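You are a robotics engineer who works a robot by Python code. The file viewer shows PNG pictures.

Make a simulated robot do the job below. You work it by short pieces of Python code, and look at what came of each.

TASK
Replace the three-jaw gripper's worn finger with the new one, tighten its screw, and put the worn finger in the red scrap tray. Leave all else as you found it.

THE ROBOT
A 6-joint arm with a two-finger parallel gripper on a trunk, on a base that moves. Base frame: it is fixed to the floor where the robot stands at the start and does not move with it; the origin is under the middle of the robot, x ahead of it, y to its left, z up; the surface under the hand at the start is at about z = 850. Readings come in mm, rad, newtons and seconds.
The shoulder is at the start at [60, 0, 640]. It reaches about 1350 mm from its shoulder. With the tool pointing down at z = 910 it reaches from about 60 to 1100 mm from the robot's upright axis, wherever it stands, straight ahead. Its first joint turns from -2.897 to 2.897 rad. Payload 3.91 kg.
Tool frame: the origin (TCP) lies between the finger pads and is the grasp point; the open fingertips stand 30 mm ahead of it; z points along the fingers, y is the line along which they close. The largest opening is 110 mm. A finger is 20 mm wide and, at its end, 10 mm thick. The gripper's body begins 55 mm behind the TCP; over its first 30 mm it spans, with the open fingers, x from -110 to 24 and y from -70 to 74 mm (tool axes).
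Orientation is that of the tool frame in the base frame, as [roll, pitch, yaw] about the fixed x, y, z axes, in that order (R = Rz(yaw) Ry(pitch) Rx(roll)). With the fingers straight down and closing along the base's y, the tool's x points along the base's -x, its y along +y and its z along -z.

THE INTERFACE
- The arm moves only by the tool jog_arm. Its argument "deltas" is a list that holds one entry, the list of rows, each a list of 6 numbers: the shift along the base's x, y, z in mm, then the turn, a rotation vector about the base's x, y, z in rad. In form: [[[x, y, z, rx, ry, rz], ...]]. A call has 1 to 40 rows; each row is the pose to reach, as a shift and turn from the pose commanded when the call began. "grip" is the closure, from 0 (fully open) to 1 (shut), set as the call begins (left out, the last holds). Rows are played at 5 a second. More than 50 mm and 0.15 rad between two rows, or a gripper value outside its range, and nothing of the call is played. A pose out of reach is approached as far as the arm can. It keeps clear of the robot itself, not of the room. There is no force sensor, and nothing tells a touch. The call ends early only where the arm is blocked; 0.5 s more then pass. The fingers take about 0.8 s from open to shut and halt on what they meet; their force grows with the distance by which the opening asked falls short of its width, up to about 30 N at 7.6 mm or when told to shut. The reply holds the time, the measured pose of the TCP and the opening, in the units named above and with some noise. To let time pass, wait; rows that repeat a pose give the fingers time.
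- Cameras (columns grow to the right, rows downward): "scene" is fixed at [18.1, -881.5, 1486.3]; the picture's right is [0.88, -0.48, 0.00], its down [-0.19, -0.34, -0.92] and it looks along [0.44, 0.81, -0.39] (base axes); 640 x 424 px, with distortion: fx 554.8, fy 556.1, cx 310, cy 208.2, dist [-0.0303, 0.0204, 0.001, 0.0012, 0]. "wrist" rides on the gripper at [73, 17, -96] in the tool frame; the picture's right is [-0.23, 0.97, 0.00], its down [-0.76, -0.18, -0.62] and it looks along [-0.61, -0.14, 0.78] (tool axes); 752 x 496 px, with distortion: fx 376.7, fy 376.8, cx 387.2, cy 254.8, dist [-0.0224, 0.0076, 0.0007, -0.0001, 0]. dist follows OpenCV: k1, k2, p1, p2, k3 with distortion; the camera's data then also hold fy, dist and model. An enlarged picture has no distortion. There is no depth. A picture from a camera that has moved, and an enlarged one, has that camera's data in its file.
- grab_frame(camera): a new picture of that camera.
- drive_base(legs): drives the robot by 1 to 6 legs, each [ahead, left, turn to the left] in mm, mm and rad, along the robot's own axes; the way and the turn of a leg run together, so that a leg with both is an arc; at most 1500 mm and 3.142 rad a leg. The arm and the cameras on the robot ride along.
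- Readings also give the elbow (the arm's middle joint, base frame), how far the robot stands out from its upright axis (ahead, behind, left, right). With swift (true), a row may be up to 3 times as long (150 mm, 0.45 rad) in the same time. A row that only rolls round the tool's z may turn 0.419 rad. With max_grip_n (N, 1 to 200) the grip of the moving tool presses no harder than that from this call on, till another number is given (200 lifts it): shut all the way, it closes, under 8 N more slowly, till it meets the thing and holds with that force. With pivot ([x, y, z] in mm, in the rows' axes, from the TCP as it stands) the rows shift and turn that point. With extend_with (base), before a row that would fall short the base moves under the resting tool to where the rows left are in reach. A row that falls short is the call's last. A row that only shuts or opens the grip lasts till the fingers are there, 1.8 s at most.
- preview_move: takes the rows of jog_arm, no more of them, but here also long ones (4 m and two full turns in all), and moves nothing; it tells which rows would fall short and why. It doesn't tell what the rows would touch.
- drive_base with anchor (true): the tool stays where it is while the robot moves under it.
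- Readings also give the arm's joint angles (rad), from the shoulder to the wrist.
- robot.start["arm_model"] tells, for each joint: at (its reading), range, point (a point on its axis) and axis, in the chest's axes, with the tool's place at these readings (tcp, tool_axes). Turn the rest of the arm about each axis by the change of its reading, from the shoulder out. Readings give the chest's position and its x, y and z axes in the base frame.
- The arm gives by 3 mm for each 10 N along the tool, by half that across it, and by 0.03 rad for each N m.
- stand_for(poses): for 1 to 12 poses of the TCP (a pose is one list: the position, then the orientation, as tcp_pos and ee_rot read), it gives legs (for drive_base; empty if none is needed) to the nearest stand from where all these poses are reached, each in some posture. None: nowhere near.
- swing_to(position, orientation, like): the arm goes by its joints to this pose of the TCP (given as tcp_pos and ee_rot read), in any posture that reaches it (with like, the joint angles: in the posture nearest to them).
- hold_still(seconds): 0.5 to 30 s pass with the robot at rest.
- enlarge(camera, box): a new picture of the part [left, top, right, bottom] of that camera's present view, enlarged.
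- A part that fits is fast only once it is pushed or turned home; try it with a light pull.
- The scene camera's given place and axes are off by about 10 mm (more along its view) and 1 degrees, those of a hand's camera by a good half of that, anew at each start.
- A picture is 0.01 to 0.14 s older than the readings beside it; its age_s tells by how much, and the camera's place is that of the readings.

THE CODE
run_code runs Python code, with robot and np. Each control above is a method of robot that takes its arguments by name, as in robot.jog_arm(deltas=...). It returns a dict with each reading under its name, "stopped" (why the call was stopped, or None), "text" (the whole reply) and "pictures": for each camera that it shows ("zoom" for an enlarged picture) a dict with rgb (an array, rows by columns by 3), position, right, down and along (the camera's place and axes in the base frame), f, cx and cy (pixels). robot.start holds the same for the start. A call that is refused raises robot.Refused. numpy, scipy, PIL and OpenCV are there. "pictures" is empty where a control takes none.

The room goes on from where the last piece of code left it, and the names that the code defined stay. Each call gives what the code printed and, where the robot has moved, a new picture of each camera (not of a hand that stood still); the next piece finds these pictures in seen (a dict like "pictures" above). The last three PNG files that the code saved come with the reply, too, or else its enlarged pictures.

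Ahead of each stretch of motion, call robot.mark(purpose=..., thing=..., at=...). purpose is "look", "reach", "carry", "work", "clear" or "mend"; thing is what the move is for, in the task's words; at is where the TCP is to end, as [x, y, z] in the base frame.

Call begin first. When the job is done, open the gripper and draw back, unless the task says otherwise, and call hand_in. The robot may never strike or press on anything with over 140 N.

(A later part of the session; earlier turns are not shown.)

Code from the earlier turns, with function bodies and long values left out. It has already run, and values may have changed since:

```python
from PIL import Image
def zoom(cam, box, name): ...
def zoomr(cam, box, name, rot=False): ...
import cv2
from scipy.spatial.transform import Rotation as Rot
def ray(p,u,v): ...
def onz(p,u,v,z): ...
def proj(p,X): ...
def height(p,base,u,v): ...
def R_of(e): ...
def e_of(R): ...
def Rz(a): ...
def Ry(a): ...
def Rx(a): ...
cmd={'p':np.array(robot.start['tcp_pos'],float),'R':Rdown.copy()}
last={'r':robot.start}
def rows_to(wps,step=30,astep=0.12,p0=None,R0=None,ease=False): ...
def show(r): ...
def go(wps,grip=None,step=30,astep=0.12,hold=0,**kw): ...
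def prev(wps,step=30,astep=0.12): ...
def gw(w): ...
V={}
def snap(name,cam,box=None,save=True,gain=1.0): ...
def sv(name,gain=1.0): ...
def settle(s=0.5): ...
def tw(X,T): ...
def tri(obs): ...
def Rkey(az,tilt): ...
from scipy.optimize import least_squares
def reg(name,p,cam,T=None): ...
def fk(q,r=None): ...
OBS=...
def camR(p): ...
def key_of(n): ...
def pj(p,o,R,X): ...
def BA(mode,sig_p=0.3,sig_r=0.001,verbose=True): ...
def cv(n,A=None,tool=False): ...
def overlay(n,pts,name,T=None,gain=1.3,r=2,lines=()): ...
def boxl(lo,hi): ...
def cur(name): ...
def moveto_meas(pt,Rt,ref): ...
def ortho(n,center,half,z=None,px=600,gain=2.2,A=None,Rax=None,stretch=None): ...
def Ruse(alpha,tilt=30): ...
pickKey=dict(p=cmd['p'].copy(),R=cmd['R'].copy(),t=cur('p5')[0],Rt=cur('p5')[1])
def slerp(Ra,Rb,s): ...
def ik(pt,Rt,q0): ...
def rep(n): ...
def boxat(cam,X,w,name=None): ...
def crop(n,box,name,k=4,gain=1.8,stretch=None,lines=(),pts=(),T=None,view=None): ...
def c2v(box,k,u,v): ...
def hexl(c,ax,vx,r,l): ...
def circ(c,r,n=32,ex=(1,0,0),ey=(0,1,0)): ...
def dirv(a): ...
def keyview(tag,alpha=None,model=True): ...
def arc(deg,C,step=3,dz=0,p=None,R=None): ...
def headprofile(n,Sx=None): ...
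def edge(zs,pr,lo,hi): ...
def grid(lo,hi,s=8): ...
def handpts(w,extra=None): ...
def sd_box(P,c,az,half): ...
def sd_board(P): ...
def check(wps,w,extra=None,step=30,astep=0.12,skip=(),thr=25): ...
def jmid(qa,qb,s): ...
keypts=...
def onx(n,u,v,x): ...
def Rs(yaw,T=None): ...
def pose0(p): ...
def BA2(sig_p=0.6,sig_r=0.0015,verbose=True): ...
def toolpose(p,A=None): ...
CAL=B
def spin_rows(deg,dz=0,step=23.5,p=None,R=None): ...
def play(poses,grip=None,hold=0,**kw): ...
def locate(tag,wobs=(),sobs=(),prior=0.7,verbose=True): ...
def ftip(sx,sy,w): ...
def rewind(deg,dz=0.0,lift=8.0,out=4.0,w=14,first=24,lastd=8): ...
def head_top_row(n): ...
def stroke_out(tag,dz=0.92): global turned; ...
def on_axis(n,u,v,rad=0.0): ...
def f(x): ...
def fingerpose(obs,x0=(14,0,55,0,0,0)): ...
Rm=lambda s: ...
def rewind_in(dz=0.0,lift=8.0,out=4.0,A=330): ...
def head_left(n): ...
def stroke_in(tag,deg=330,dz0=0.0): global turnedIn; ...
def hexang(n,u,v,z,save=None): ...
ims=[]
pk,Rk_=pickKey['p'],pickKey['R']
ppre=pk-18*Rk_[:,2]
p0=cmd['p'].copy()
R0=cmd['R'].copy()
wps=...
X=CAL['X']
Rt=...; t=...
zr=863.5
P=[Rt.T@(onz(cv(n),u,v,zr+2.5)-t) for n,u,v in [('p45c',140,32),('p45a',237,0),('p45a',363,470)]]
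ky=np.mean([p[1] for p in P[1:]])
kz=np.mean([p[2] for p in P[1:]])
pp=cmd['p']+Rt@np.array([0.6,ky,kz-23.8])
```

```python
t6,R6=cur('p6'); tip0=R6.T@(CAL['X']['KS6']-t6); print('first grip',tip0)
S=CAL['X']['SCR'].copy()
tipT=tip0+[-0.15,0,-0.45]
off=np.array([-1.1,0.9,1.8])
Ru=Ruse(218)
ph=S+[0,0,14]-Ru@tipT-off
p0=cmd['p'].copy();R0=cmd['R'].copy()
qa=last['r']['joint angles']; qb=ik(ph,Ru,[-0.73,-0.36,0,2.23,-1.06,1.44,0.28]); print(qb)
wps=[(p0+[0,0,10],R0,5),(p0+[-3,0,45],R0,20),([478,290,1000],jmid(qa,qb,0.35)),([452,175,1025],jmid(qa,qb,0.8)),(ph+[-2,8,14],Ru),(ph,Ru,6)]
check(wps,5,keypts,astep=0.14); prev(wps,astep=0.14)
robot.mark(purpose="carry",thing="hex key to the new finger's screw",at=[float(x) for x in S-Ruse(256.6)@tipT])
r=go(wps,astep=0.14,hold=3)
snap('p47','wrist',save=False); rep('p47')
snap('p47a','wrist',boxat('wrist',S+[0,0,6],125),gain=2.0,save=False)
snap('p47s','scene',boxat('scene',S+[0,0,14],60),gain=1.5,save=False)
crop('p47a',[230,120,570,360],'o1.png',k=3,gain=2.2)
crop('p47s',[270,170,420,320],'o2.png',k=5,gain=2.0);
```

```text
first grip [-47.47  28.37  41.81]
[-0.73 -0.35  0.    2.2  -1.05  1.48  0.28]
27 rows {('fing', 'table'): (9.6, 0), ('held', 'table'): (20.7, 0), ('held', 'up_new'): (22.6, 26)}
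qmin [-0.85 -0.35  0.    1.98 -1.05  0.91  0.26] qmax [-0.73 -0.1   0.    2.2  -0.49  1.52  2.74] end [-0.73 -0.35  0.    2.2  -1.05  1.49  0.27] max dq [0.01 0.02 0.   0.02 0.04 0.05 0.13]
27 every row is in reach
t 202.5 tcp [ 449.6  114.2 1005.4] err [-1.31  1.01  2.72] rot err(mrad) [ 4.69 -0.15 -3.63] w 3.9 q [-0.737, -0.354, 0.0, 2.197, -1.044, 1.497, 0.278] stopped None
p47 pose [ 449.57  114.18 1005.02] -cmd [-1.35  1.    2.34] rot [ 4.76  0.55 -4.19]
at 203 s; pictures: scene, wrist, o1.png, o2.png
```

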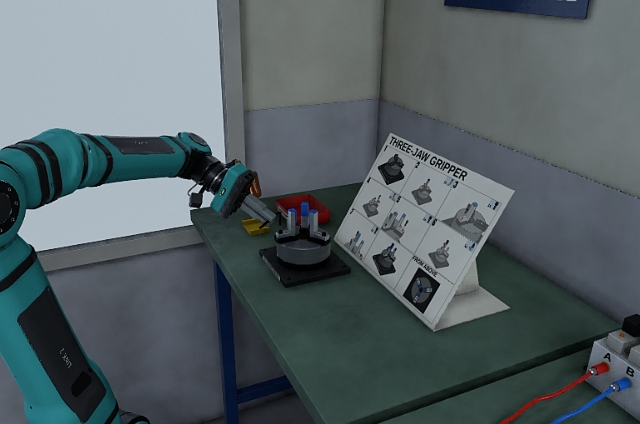

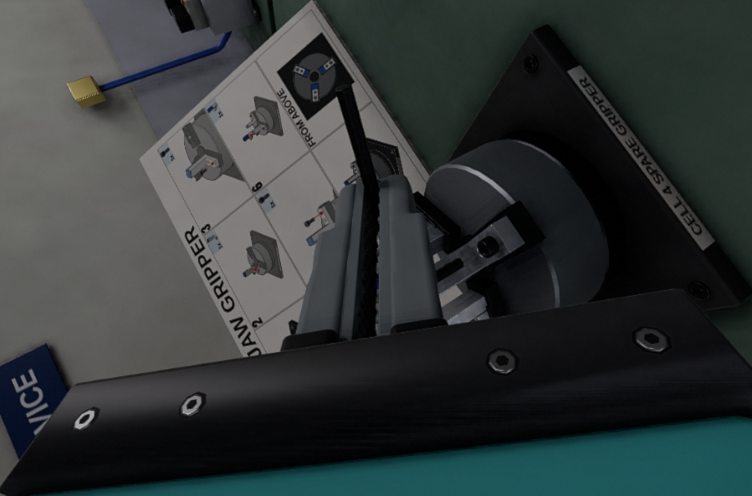

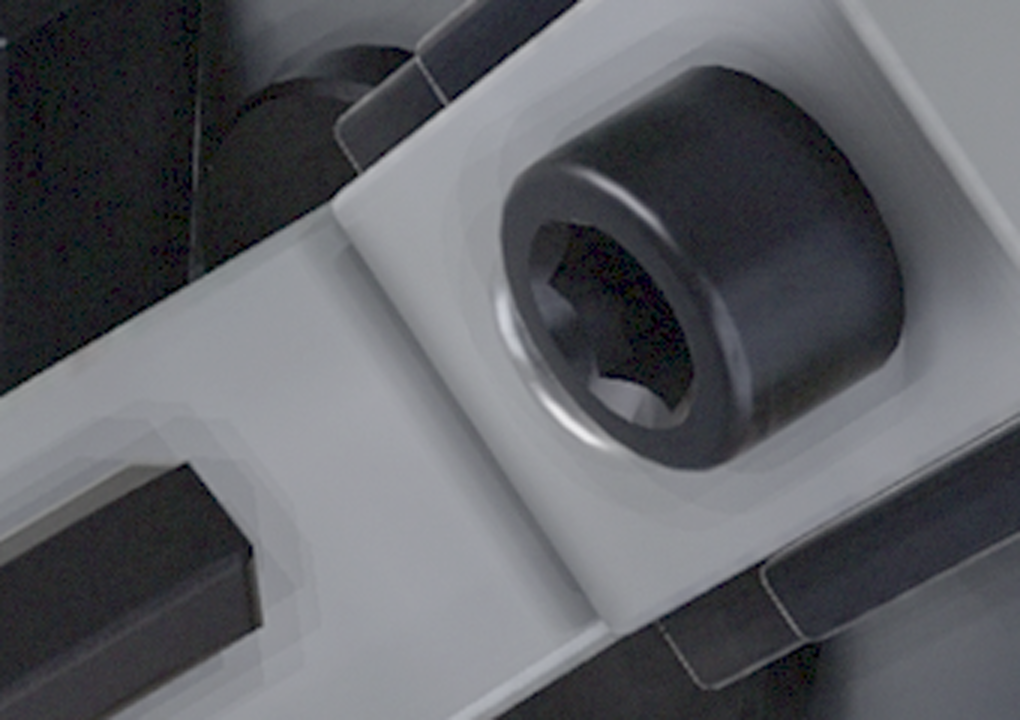

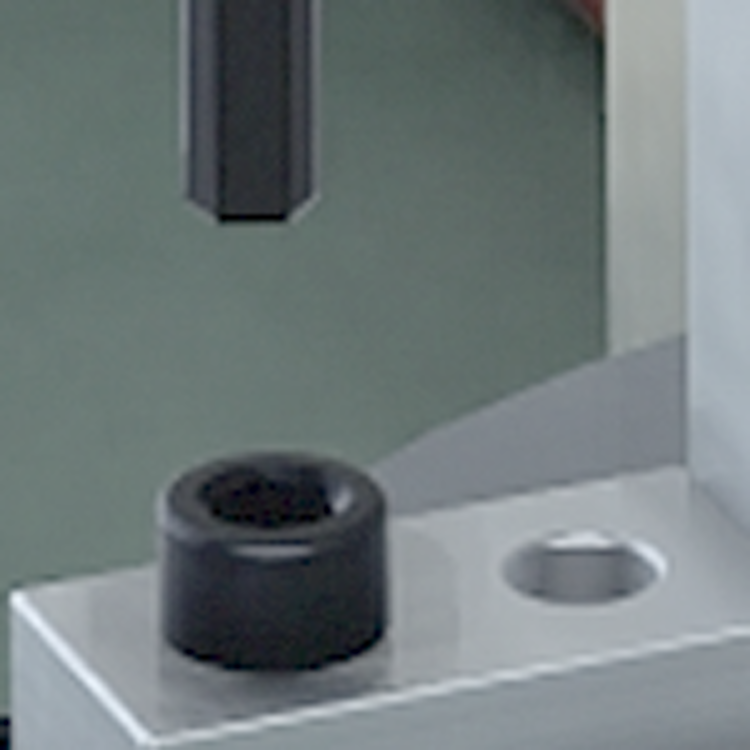

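```python
bw=[230,120];bs=[270,170]
snap('p47b','wrist',[470,25,595,108],gain=2.0)
snap('p47c','wrist',[627,250,752,333],gain=2.0)
Sp=c2v(bw,3,611,325);Kp=c2v(bw,3,199.5,544.5)
print(proj(cv('p47s'),S),c2v(bs,5,275,500))
t,Rt=locate('p47',[('p47a',*Sp,S)])
K,e=tri([(cv('p47a'),*Kp),(cv('p47s'),*c2v(bs,5,252.5,197))]); print(K-S,e,Rt.T@(K-t),tipT)
```

```text
[324.12 269.41] (324.6, 269.6)
res [-0.02 -0.25]
p47 pose [ 449.25  113.31 1004.61] -cmd [-1.66  0.12  1.93] rot [ 4.5   0.73 -4.37]
[-0.98 -0.56 14.43] [np.float64(0.08144264926913279), np.float64(0.08144264926935221)] [-47.41  28.37  40.83] [-47.62  28.37  41.36]
at 203 s; pictures: p47b.png, p47c.png
```

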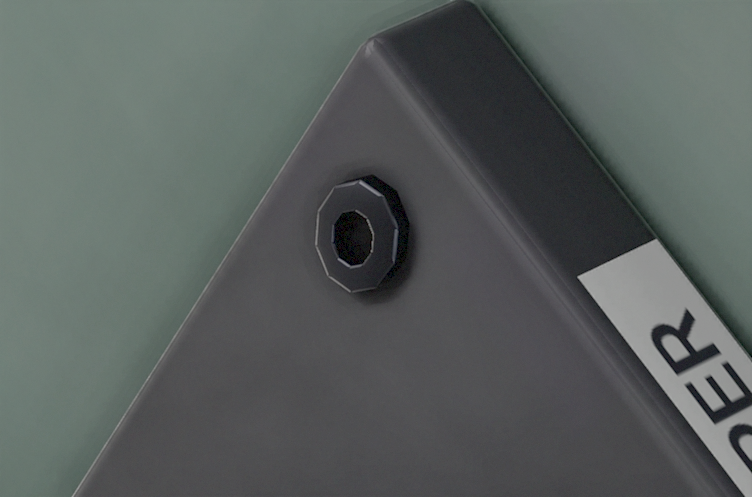

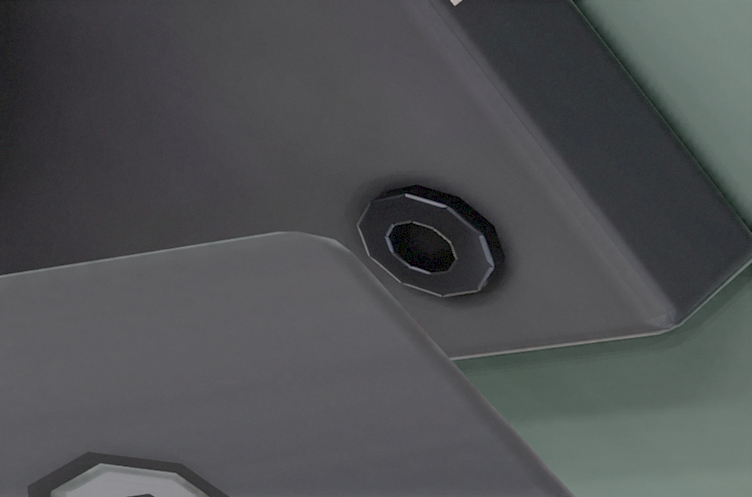

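```python
OBS['SCR']+=[('p47a',*Sp),('p47s',*c2v(bs,5,275,500))]
OBS['PS3']+=[('p47b',353,238)]; OBS['PS1']+=[('p47c',421,247)]
OBS['KS47']=[('p47a',*Kp),('p47s',*c2v(bs,5,252.5,197))]
olddv=dict(CAL['dv'])
B=BA2(verbose=False); 
for k,v in olddv.items(): B['dv'].setdefault(k,v)
CAL=B; X=CAL['X']; S=X['SCR'].copy()
t,Rt=cur('p47'); rep('p47'); K=X['KS47']; tipT=Rt.T@(K-t); print(S,K-S,tipT)
t6,R6=cur('p6'); print('first grip',R6.T@(X['KS6']-t6))
print('res',proj(cv('p47s'),S)-c2v(bs,5,275,500),proj(cv('p47a'),S)-Sp)
```

```text
cost 50.65850234436155 dc [ 0.04  2.01 -1.49] +- [0.33 0.26 0.38] dr [-9.   -1.69 -3.81] sc [-5.88 -4.4  -6.27] sr [-4.02 -4.36 -4.36] fg [-0.3   0.94 -0.23]
p47 pose [ 449.26  113.63 1004.8 ] -cmd [-1.65  0.44  2.12] rot [ 5.48  0.86 -4.56]
[500.71 126.66 945.35] [-1.01 -0.53 14.42] [-47.41  28.41  40.89]
first grip [-47.27  28.38  41.61]
res [-0.34 -0.23] [-0.32 -1.04]
at 203 s; pictures: none, as the robot has not moved
```

```python
offt=K-(cmd['p']+cmd['R']@tipT); print(offt)
def keypose(alpha,h,d=(0,0)): R=Ruse(alpha); return (S+[d[0],d[1],h]-offt-R@tipT,R)
wps=[keypose(a,h) for a,h in zip(np.linspace(218,256.6,7)[1:],[14,13,12,11,9.5,8])]+[keypose(256.6,5),keypose(256.6,3.2)]
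robot.mark(purpose="work",thing="hex key into the screw's socket",at=[float(x) for x in keypose(256.6,-4)[0]])
r=go(wps,astep=0.14,hold=3)
snap('p48','wrist',save=False); rep('p48')
snap('p48a','wrist',[400,210,525,293],gain=2.2)
snap('p48b','wrist',[560,5,685,88],gain=2.2,save=False)
snap('p48s','scene',boxat('scene',S+[0,0,16],70),gain=1.6)
```

```text
[-1.63  0.46  2.15]
t 204.8 tcp [468.9  84.9 994.5] err [-1.82 -0.09  3.04] rot err(mrad) [ 4.96  3.54 -3.32] w 3.9 q [-0.492, -0.562, 0.0, 2.342, -1.014, 0.744, -0.278] stopped None
p48 pose [468.87  85.3  994.39] -cmd [-1.86  0.31  2.94] rot [ 4.44  2.84 -1.77]
at 205 s; pictures: scene, wrist, p48a.png, p48s.png
```

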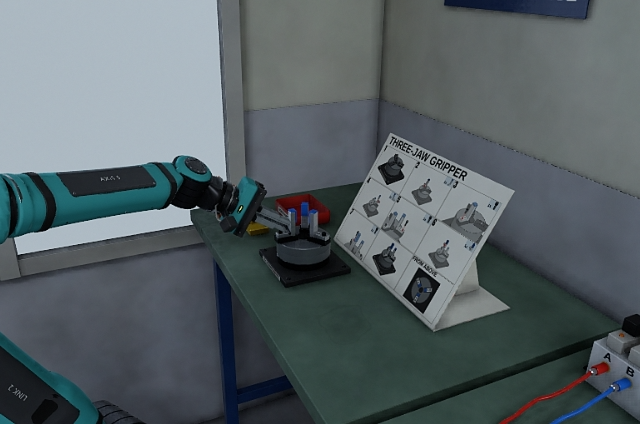

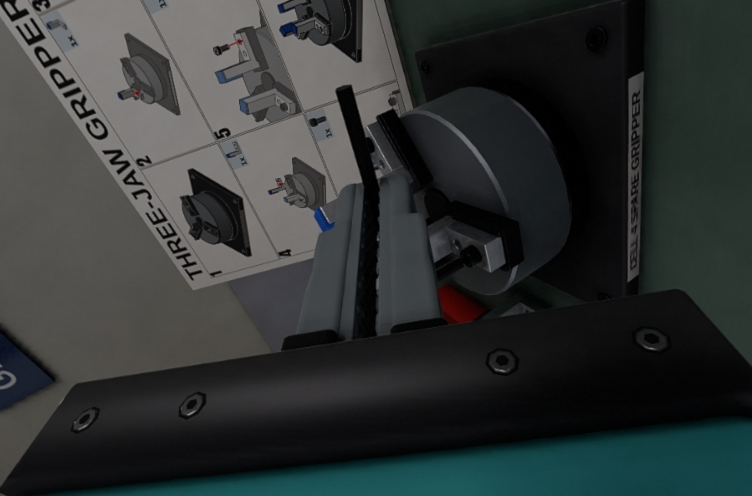

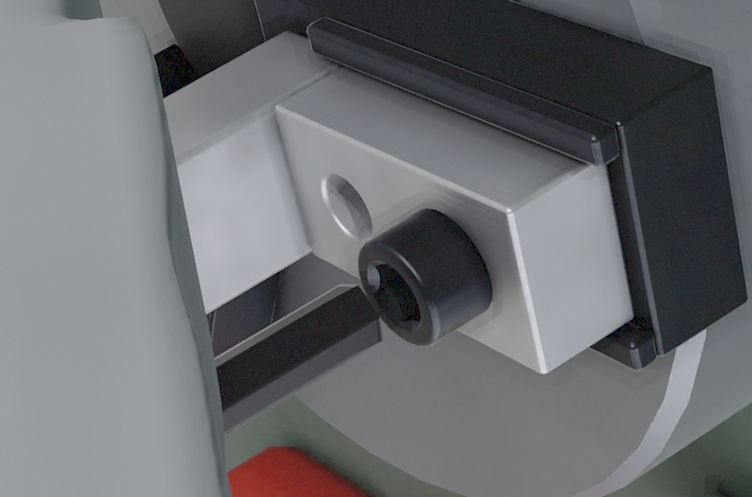

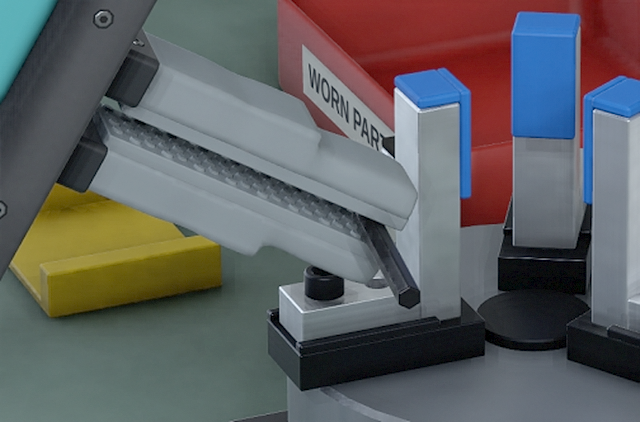

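```python
snap('p48c','wrist',[380,30,505,113],gain=2.2,save=False)
snap('p48k','wrist',[310,70,435,153],gain=2.2,save=False)
crop('p48a',[300,170,560,390],'o1.png',k=4,gain=2.6)
Image.fromarray(np.hstack([crop('p48b',[120,100,340,300],None,k=2,gain=2.6),crop('p48c',[170,120,390,320],None,k=2,gain=2.6),crop('p48k',[100,20,320,220],None,k=2,gain=2.2)])).save('o2.png')
crop('p48s',[290,180,440,320],'o3.png',k=6,gain=2.0);
```

```text
at 205 s; pictures: o1.png, o2.png, o3.png
```

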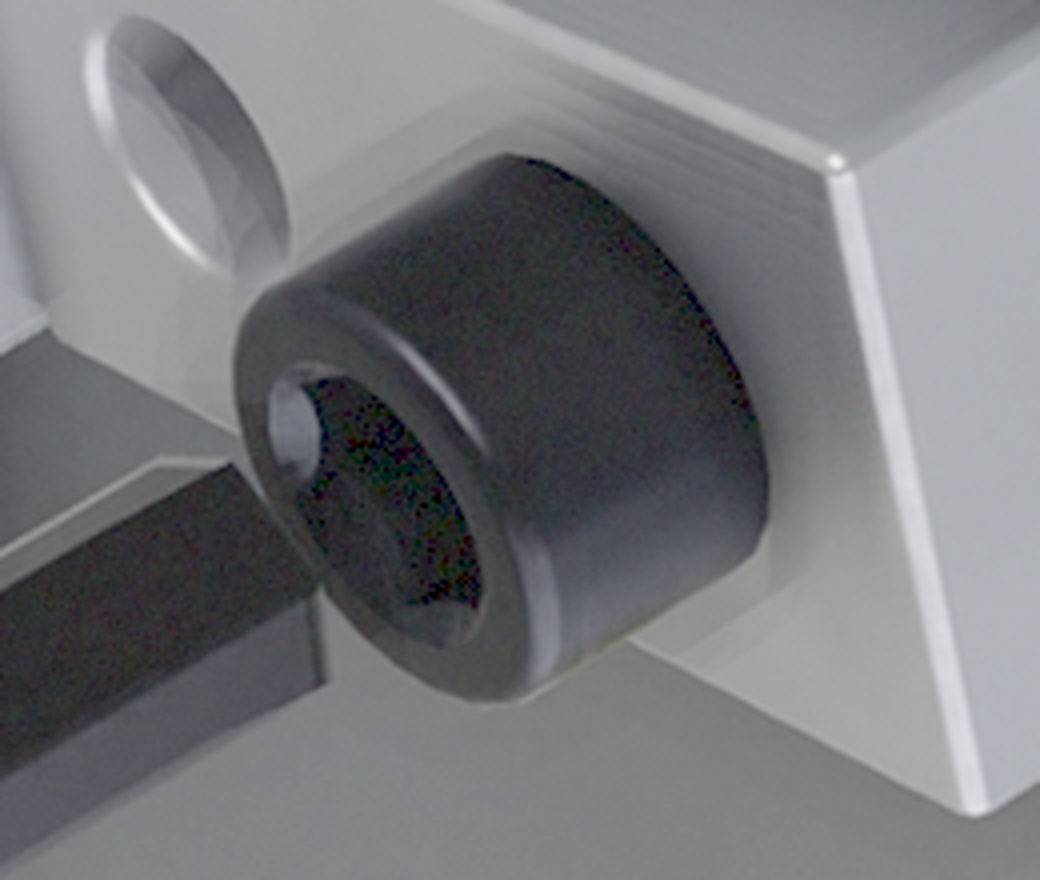

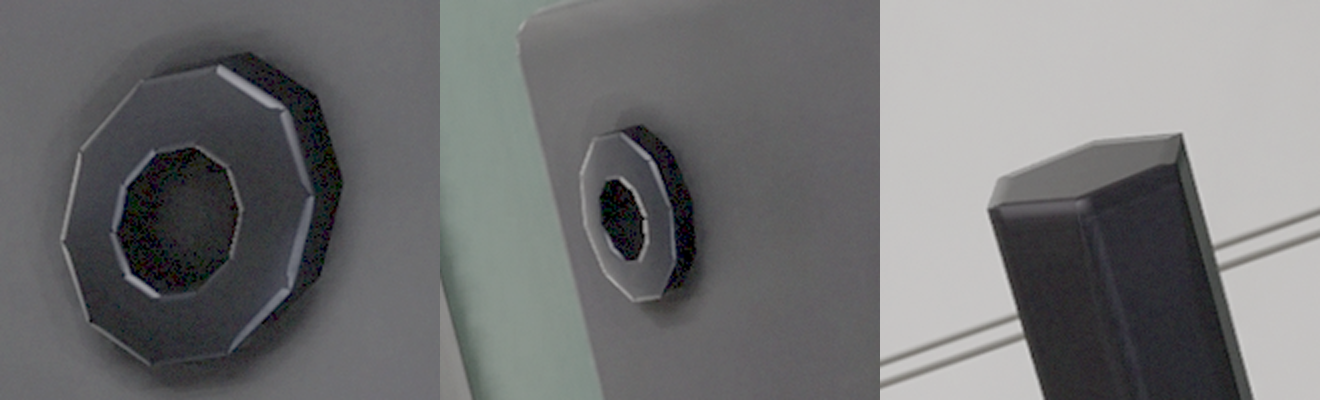

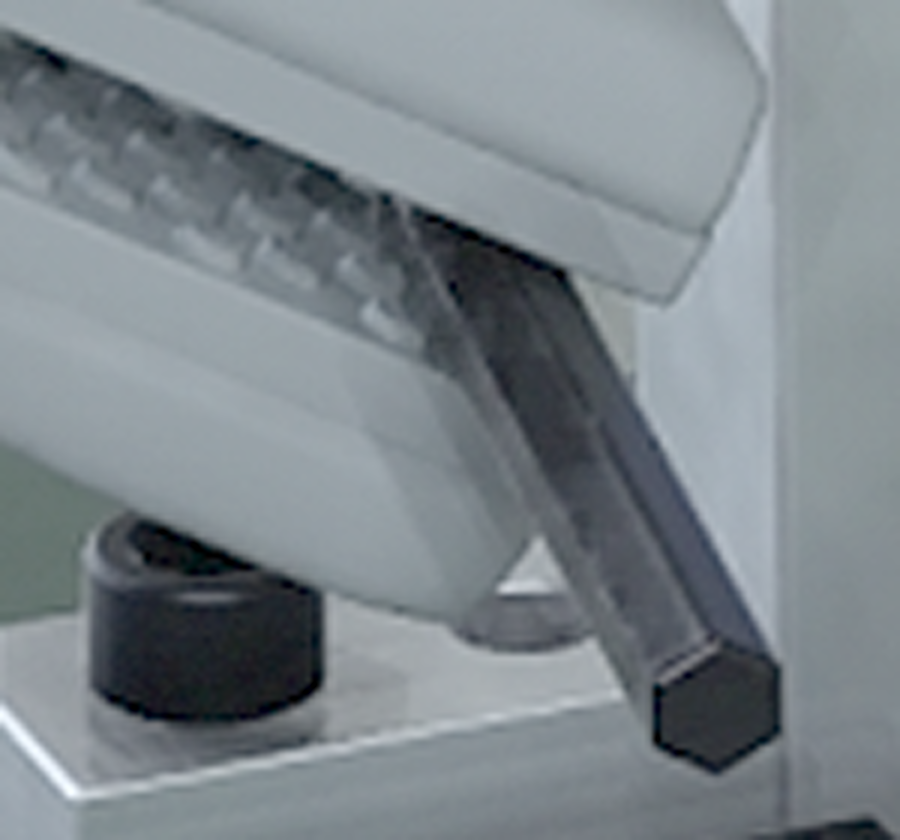

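```python
b=[300,170];b6=[290,180]
Sp=c2v(b,4,375,505); Kp=c2v(b,4,243.5,570)
PS4=X['PS3']+X['PS2']-X['PS1']
endT=onz(cv('p48k',tool=True),*c2v([100,20],2,206,171),tipT[2]-16.65); print('far end',endT)
print('tip px',proj(cv('p48a',tool=True),tipT),Kp)
wob=[('p48a',*Sp,S),('p48b',*c2v([120,100],2,177,221),X['PS3']),('p48c',*c2v([170,120],2,184,219),PS4),('p48a',*c2v(b,4,189,148),X['PIN'])]
sob=[('p48s',*c2v(b6,6,717,704),endT),('p48s',*c2v(b6,6,668,305),ftip(1,-1,3.9))]
for w_,s_ in ((wob,[]),(wob[:1],sob),(wob,sob)):
    t,Rt=locate('p48',w_,s_)
    o,d=ray(cv('p48a',tool=True),*Kp); tp=o+d*((tipT-o)@d)
    print('   tip-S',t+Rt@tp-S,' alpha',np.degrees(np.arctan2(Rt[1,0],Rt[0,0]))%360)
```

```text
far end [44.97 -0.11 24.24]
tip px [361.57 313.41] (360.5, 312.125)
res [ 0.48 -0.73  0.32  0.47  0.13 -0.97 -0.91  0.79]
p48 pose [468.35  84.77 994.07] -cmd [-2.37 -0.22  2.62] rot [ 4.76  3.82 -3.75]
   tip-S [-0.68 -0.69  3.76]  alpha 256.3843386607441
res [ 0.42 -0.41  1.05 -0.29 -1.11  0.88]
p48 pose [468.7   84.94 993.88] -cmd [-2.02 -0.05  2.42] rot [ 3.86  3.03 -2.24]
   tip-S [-0.35 -0.51  3.55]  alpha 256.4713134669969
res [ 0.8  -0.33  0.94  0.21 -0.31 -1.04 -0.74  1.13  0.19 -0.29 -1.68  0.85]
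p48 pose [468.56  84.8  994.04] -cmd [-2.16 -0.19  2.58] rot [ 4.62  4.66 -3.54]
   tip-S [-0.52 -0.66  3.7 ]  alpha 256.39665577371505
at 205 s; pictures: none, as the robot has not moved
```

```python
pp=cmd['p']+[0.52,0.64,-2.6]
r=go([(pp+[0,0,1.3],cmd['R'],2),(pp,cmd['R'],2)],hold=3)
snap('p49','wrist',save=False); rep('p49')
snap('p49a','wrist',[400,210,525,293],gain=2.2,save=False)
snap('p49b','wrist',[560,5,685,88],gain=2.2,save=False)
snap('p49c','wrist',[380,30,505,113],gain=2.2,save=False)
snap('p49s','scene',boxat('scene',S+[0,0,16],70),gain=1.6,save=False)
def track(n0,n1,u,v,h=28,srch=60):
    a=V[n0]['rgb'].astype(np.float32).mean(2);b_=V[n1]['rgb'].astype(np.float32).mean(2)
    a=np.sqrt(cv2.GaussianBlur(a,(0,0),0.8));b_=np.sqrt(cv2.GaussianBlur(b_,(0,0),0.8))
    ui,vi=int(round(u)),int(round(v)); T=a[vi-h:vi+h+1,ui-h:ui+h+1]
    x0=max(ui-h-srch,0);y0=max(vi-h-srch,0)
    M=cv2.matchTemplate(b_[y0:vi+h+srch+1,x0:ui+h+srch+1],T,cv2.TM_CCOEFF_NORMED)
    j,i=np.unravel_index(M.argmax(),M.shape)
    sp=lambda l,c,r:0.5*(l-r)/(l-2*c+r)
    return x0+i+h+sp(*M[j,i-1:i+2])+u-ui, y0+j+h+sp(*M[j-1:j+2,i])+v-vi, M.max()
def retrack(tag,ref='p48'):
    W=[];S_=[]
    u,v,q=track(ref+'a',tag+'a',Sp[0]+45,Sp[1]-35,h=40); W.append((tag+'a',u-45,v+35,S)); qs=[q]
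    for n,u,v,P in wob[1:3]:
        u,v,q=track(n,tag+n[-1],u,v,h=45); W.append((tag+n[-1],u,v,P)); qs.append(q)
    for n,u,v,P in sob[:1]:
        u,v,q=track(n,tag+'s',u,v,h=12,srch=35); S_.append((tag+'s',u,v,P)); qs.append(q)
    print('match',np.round(qs,2))
    t,Rt=locate(tag,W,S_); print('tip-S',t+Rt@tp-S); return t+Rt@tp-S
d=retrack('p49')
crop('p49a',[270,170,530,390],'o1.png',k=4,gain=2.6);
```

```text
t 205.9 tcp [469.5  84.8 989.8] err [-1.74 -0.83  0.94] rot err(mrad) [ 4.96  3.54 -3.32] w 3.9 q [-0.492, -0.56, 0.0, 2.347, -1.023, 0.74, -0.267] stopped None
p49 pose [469.11  85.21 990.25] -cmd [-2.13 -0.42  1.39] rot [ 4.38  2.74 -1.66]
match [0.86 0.97 0.99 0.69]
res [ 0.26 -0.26  0.5   0.7  -0.19 -1.13 -0.42  0.89]
p49 pose [468.94  85.39 990.2 ] -cmd [-2.3  -0.24  1.34] rot [ 3.86  4.13 -3.58]
tip-S [-0.11 -0.11 -0.16]
at 206 s; pictures: scene, wrist, o1.png
```

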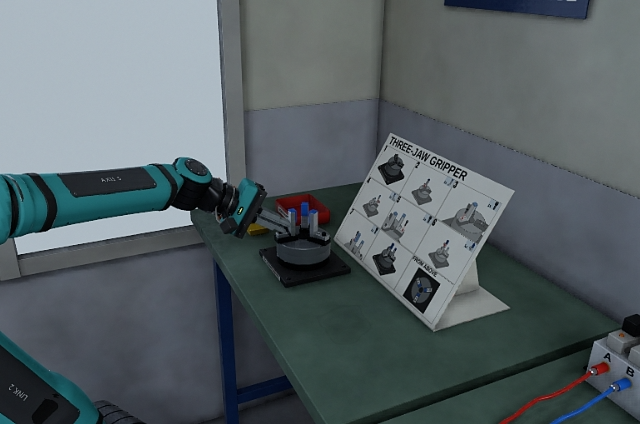

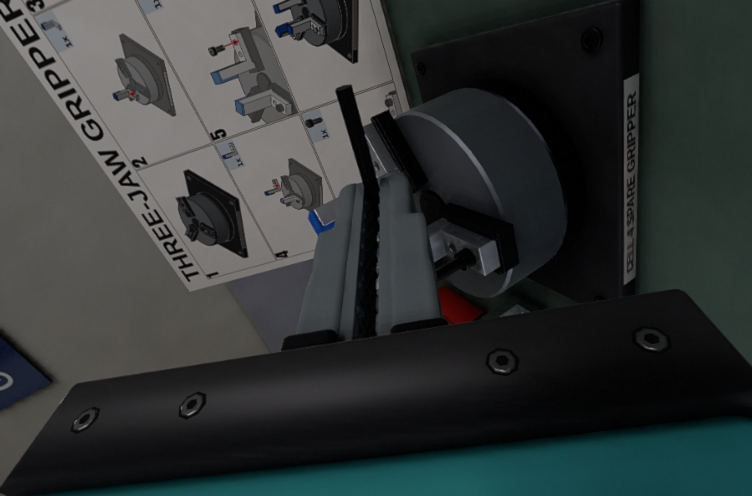

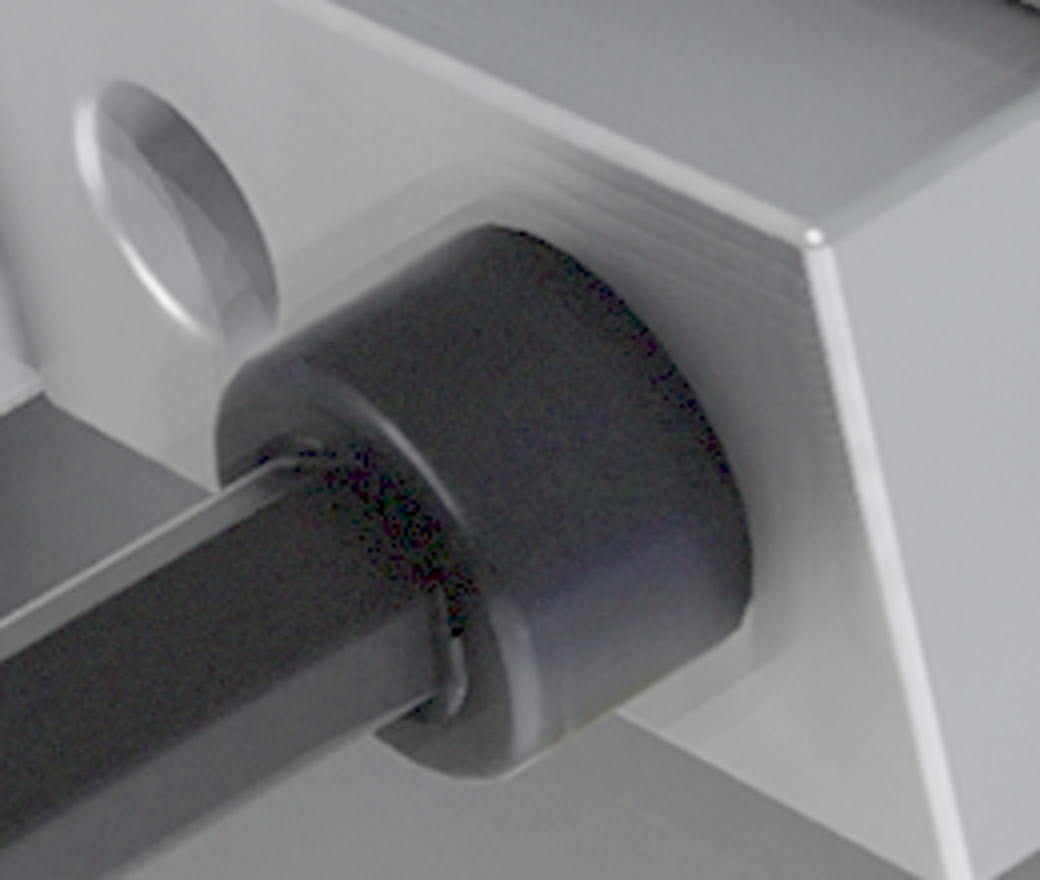

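```python
pp=cmd['p']+[0.08,0.08,-4.7]
r=go([(pp,cmd['R'],1.2)],hold=3)
def snaps(tag):
    snap(tag,'wrist',save=False); rep(tag)
    snap(tag+'a','wrist',[400,210,525,293],gain=2.2,save=False)
    snap(tag+'b','wrist',[560,5,685,88],gain=2.2,save=False)
    snap(tag+'c','wrist',[380,30,505,113],gain=2.2,save=False)
    snap(tag+'k','wrist',[310,70,435,153],gain=2.2,save=False)
    snap(tag+'s','scene',boxat('scene',S+[0,0,16],70),gain=1.6,save=False)
snaps('p50')
try: d=retrack('p50')
except Exception as e: print(e)
crop('p50a',[220,190,480,410],'o1.png',k=4,gain=2.6);
```

```text
t 207.4 tcp [470.   85.5 987.6] err [-1.32 -0.21  3.44] rot err(mrad) [ 5.   -0.58 -4.33] w 3.9 q [-0.496, -0.557, 0.0, 2.354, -1.035, 0.737, -0.25] stopped None
p50 pose [469.41  85.94 987.03] -cmd [-1.91  0.23  2.87] rot [ 5.66  0.05 -3.65]
track.<locals>.<lambda>() missing 3 required positional arguments: 'l', 'c', and 'r'
at 207 s; pictures: scene, wrist, o1.png
```

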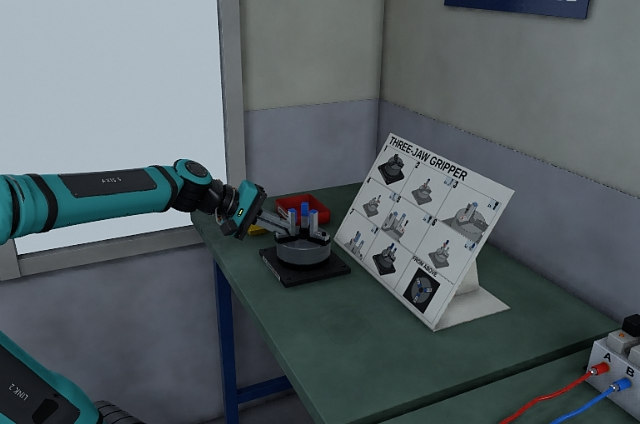

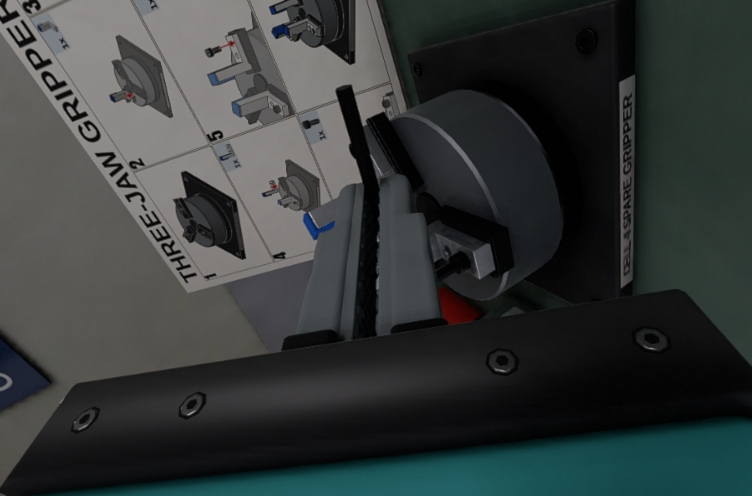

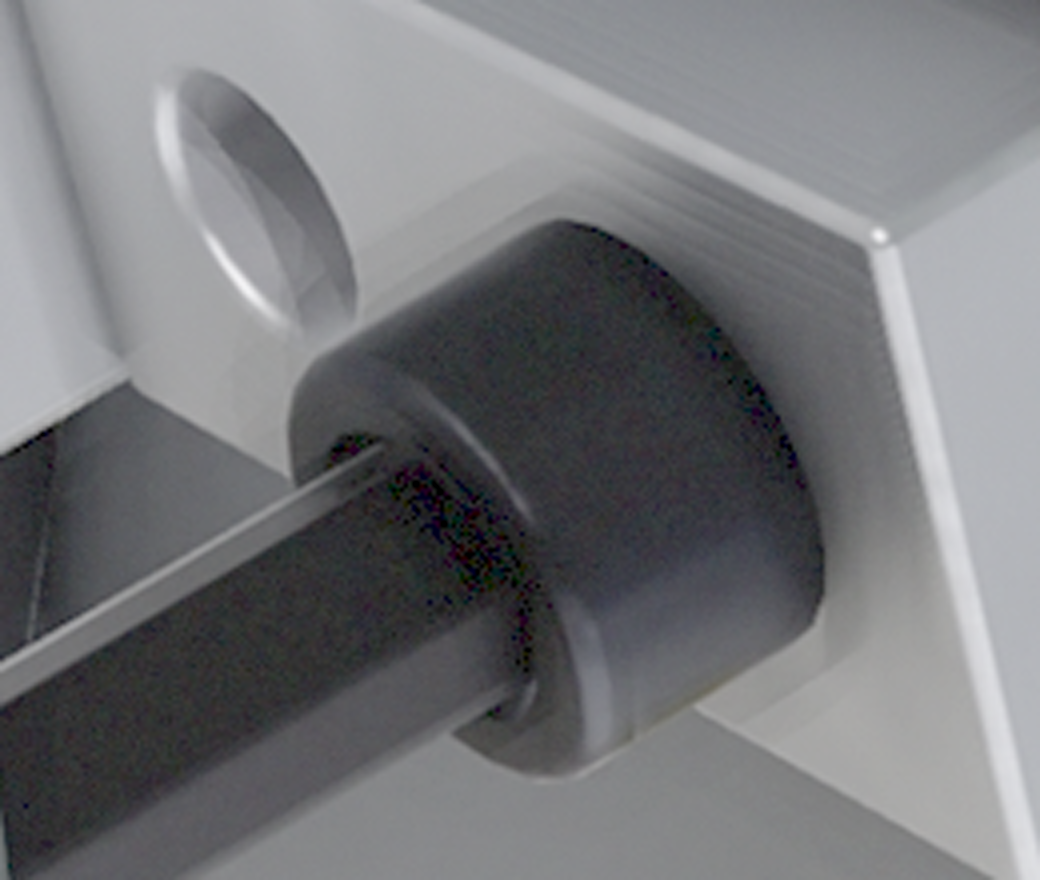

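```python
Cc=cmd['p']+cur('p50')[1]@tipT; print(Cc)
p1_=cmd['p']-[0,0,0.5]
w=arc(-20,Cc,step=2.5,p=p1_)
robot.mark(purpose="work",thing="tighten the new finger's screw with the hex key",at=[float(x) for x in w[-1][0]])
r=go([(p1_,cmd['R'])]+w,astep=0.14,hold=2); alpha=236.6
snaps('p51')
def give(tag,al):
    t,Rt=pose0(V[tag]); e=t-V[tag]['cmdp']-np.array([-1.7,0.3,2.4]); rv=1000*Rot.from_matrix(Rt@V[tag]['cmdR'].T).as_rotvec()
    u,v,q=track('p50k',tag+'k',203,120,h=40,srch=70)
    print(tag,'lag along push dir',round(e@dirv(al+90),2),'radial',round(e@dirv(al),2),'z',round(e[2],2),'yaw lag mrad',round(rv[2],1),'roll about long arm',round(rv@dirv(al),1),'far end moved px',round(u-203,1),round(v-120,1),round(q,2))
give('p50',256.6); give('p51',alpha)
crop('p51a',[220,190,480,410],'o1.png',k=4,gain=2.6); sv('p51s',1.6)
```

```text
[503.09 127.06 939.34]
t 209.7 tcp [457.8  99.3 987.8] err [-1.3   0.23  4.14] rot err(mrad) [ 1.77 -6.42  4.73] w 4.0 q [-0.67, -0.464, 0.0, 2.306, -1.114, 1.161, 0.093] stopped None
p51 pose [457.26  99.23 987.17] -cmd [-1.84  0.16  3.51] rot [ 2.45 -4.84  2.84]
p50 lag along push dir -0.19 radial 0.12 z 0.47 yaw lag mrad -3.7 roll about long arm -1.4 far end moved px 0.1 -0.0 1.0
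p51 lag along push dir -0.04 radial 0.19 z 1.11 yaw lag mrad 2.8 roll about long arm 2.7 far end moved px 0.8 5.4 0.85
at 210 s; pictures: scene, wrist, o1.png, p51s.png
```

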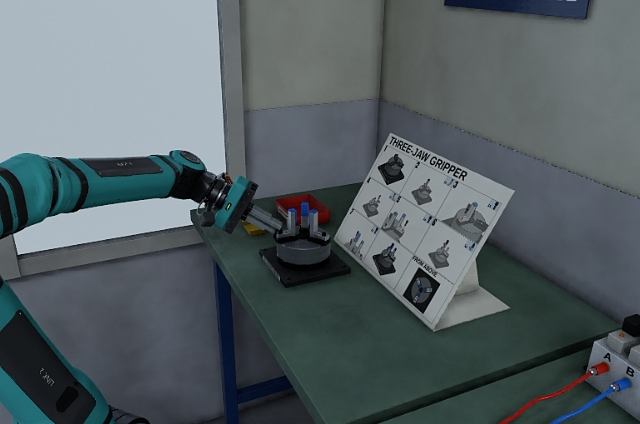

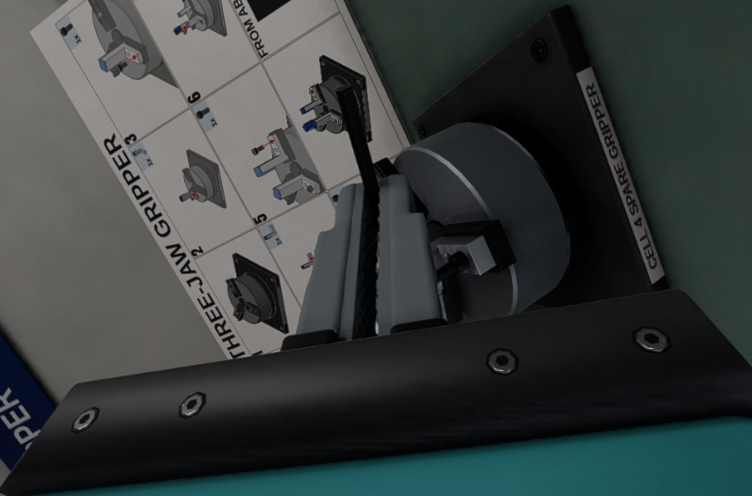

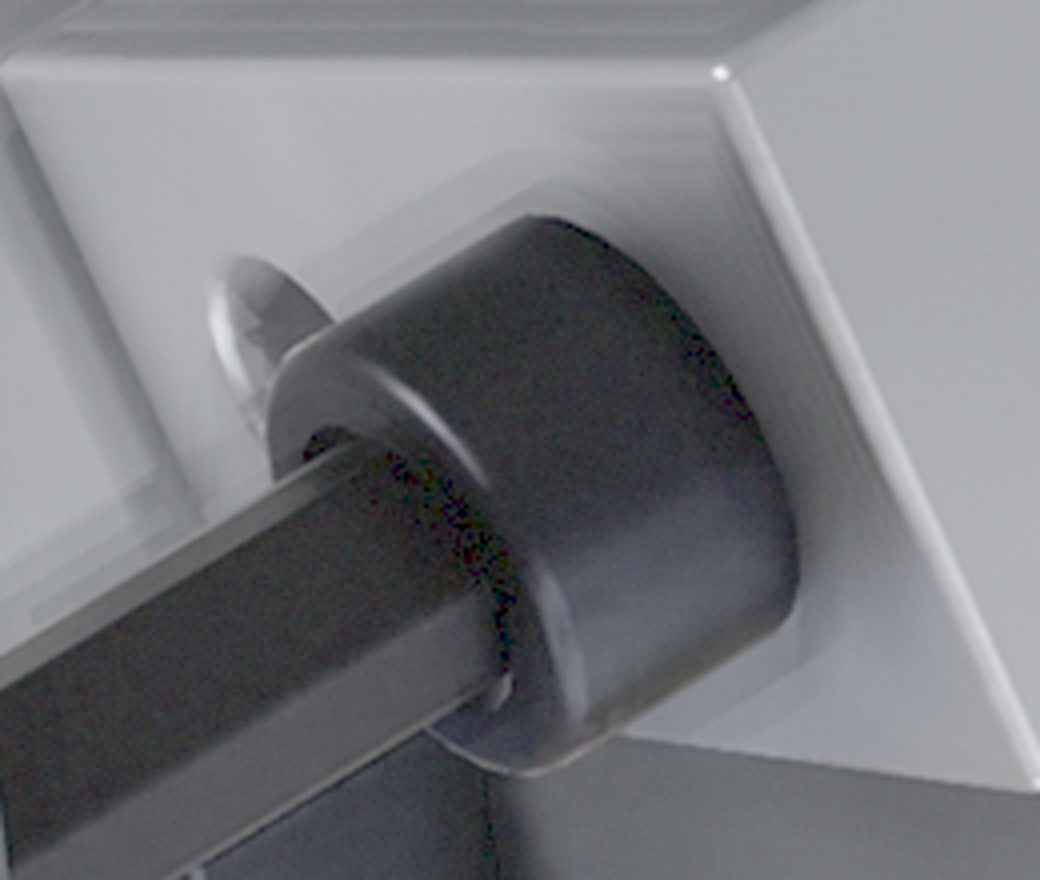

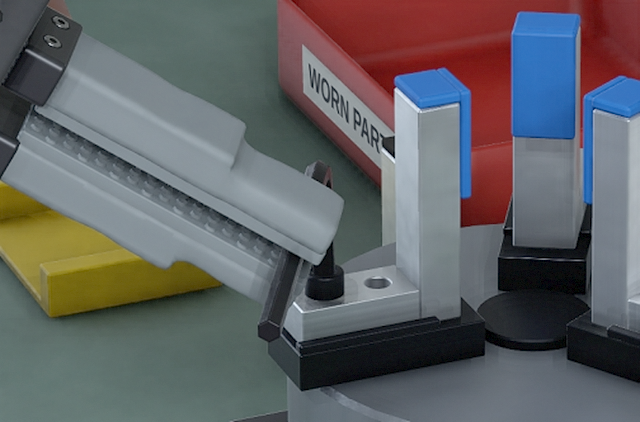

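```python
w=arc(-12,Cc,step=2.4)
r=go(w,astep=0.14,hold=2); alpha-=12
snaps('p52'); give('p52',alpha)
crop('p52a',[220,190,480,410],'o1.png',k=4,gain=2.6); sv('p52s',1.6)
Image.fromarray((255*(np.hstack([V[n]['rgb'][40:300,120:340] for n in('p50k','p51k','p52k')])/255.)**0.5).astype(np.uint8)).save('o3.png')
```

```text
t 211.2 tcp [452.4 109.1 985.9] err [-1.84  0.27  2.24] rot err(mrad) [-3.86 -5.2  -1.83] w 4.0 q [-0.724, -0.387, 0.0, 2.257, -1.086, 1.379, 0.239] stopped None
p52 pose [452.47 108.95 986.12] -cmd [-1.77  0.13  2.46] rot [-3.57 -4.59 -0.84]
p52 lag along push dir 0.07 radial 0.17 z 0.06 yaw lag mrad -0.8 roll about long arm 5.8 far end moved px 2.2 -1.7 0.96
at 211 s; pictures: scene, wrist, o1.png, p52s.png, o3.png
```

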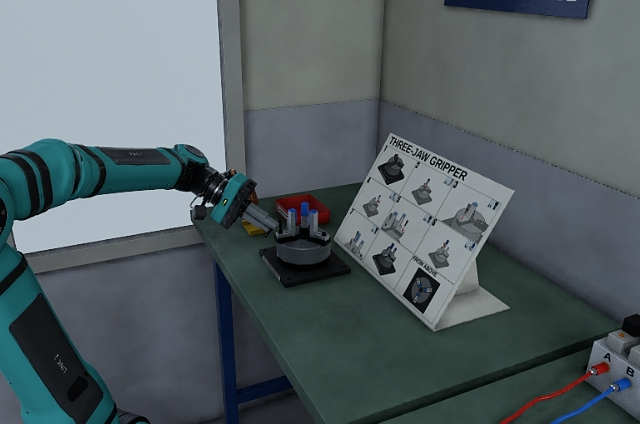

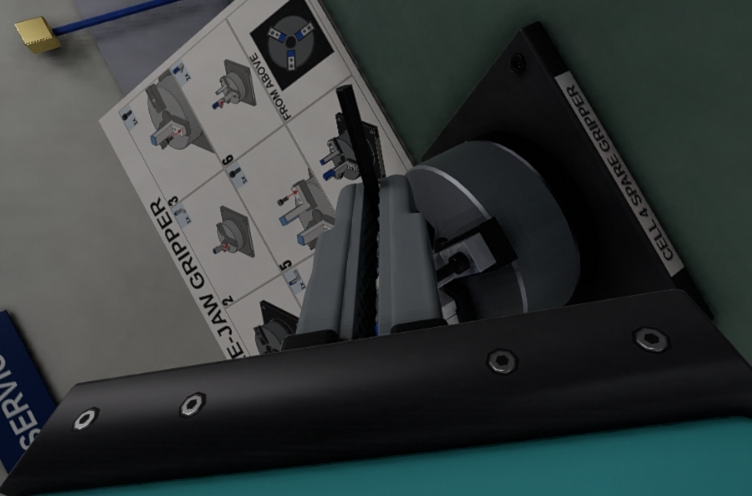

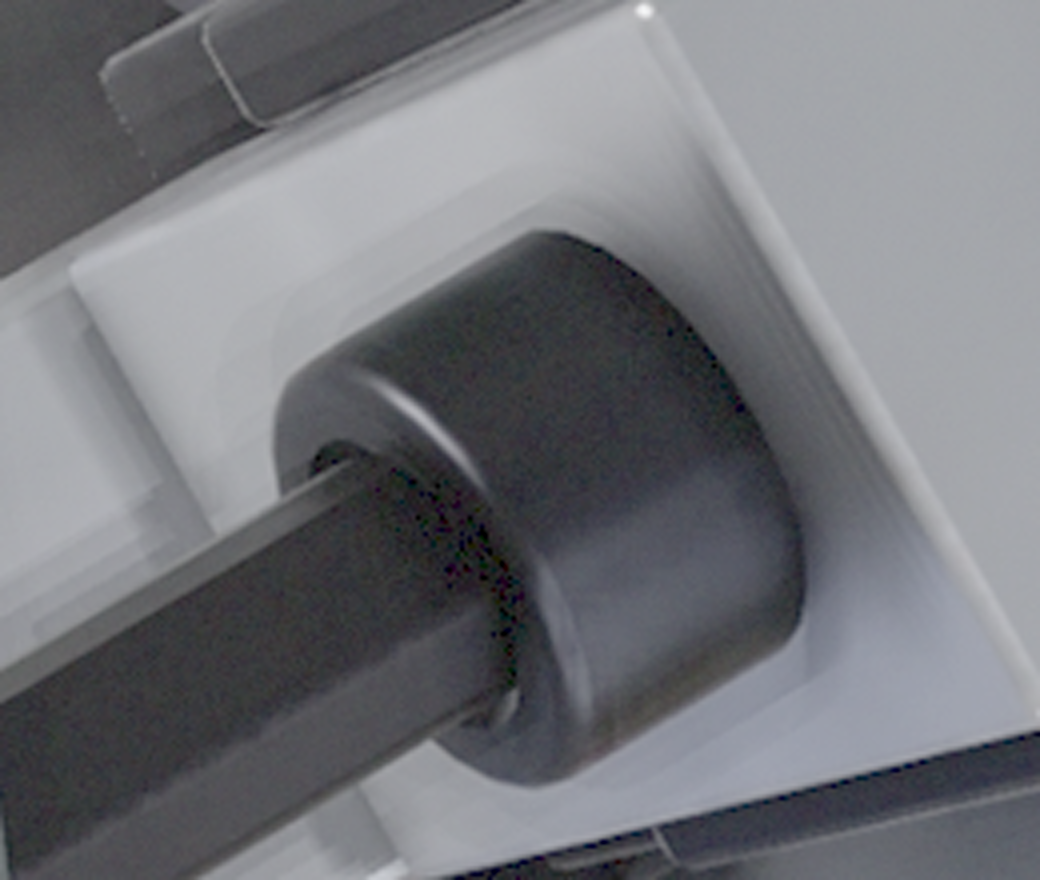

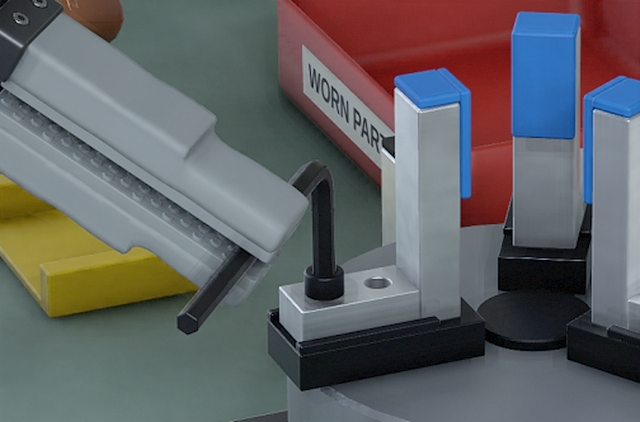

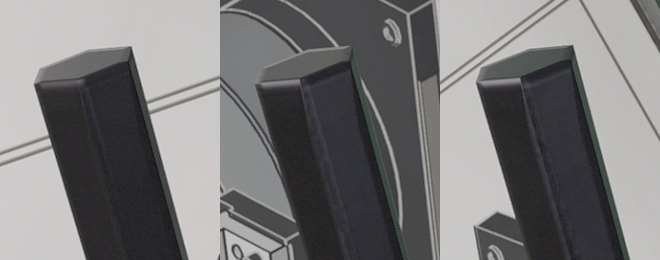

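```python
def key_az(n,u,v):
    ps=cv(n)
    f=lambda x: proj(ps,S+92.4*dirv(x[0])+[0,0,x[1]])-(u,v)
    s=least_squares(f,[230,29.5]); return s.x
Image.fromarray(np.hstack([crop(n,[u-20,v-20,u+20,v+20],None,k=8,gain=2.0) for n,u,v in (('p50s',409,322),('p51s',268,331),('p52s',187,323))])).save('o1.png')
print(key_az('p48s',*c2v(b6,6,717,704)),256.6)
for n,u,v,a in (('p51s',268,331,236.6),('p52s',187,323.5,224.6)): print(key_az(n,u,v),a)
```

```text
[256.23  35.97] 256.6
[236.3   28.65] 236.6
[224.56  28.73] 224.6
at 211 s; pictures: o1.png
```

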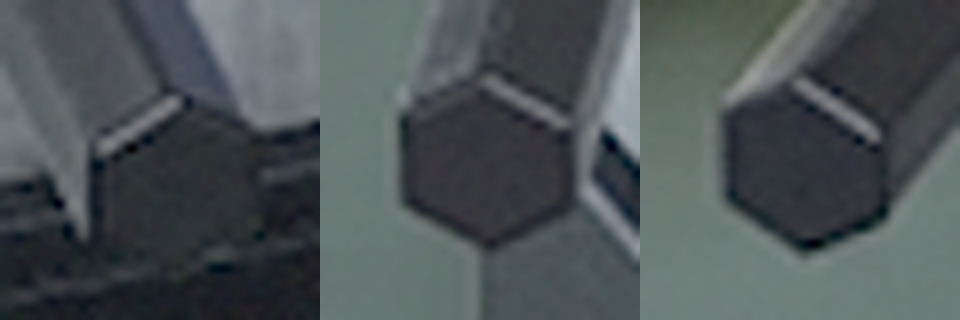

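```python
def turn_more(tag,deg):
    global alpha
    r=go(arc(-deg,Cc,step=2.4),astep=0.14,hold=2); alpha-=deg
    snaps(tag)
    try: give(tag,alpha)
    except Exception as e: print(e)
    u=proj(cv(tag+'s'),S+92.4*dirv(alpha)+[0,0,28.7]); print('alpha',alpha,'expected far end px',u)
    ui=u.astype(int); L=hexl(S+92.4*dirv(alpha)+[0,0,28.7],-dirv(alpha),[0,0,1],2.89,80)
    crop(tag+'s',[max(ui[0]-30,0),140,400,350],'o2.png',k=3,gain=1.8,lines=L)
    crop(tag+'a',[220,190,480,410],'o1.png',k=3,gain=2.6)
turn_more('p53',14)
```

```text
t 213.1 tcp [450.3 120.3 986.6] err [-0.98 -0.88  2.94] rot err(mrad) [-5.51 -3.24 -5.48] w 4.0 q [-0.745, -0.293, 0.0, 2.19, -1.014, 1.588, 0.389] stopped None
p53 pose [449.61 121.   986.17] -cmd [-1.67 -0.19  2.51] rot [-4.7  -1.41 -5.05]
p53 lag along push dir 0.43 radial 0.22 z 0.11 yaw lag mrad -5.1 roll about long arm 4.8 far end moved px 8.8 -3.2 0.86
alpha 210.6 expected far end px [ 99.6  305.93]
at 213 s; pictures: scene, wrist, o2.png, o1.png
```

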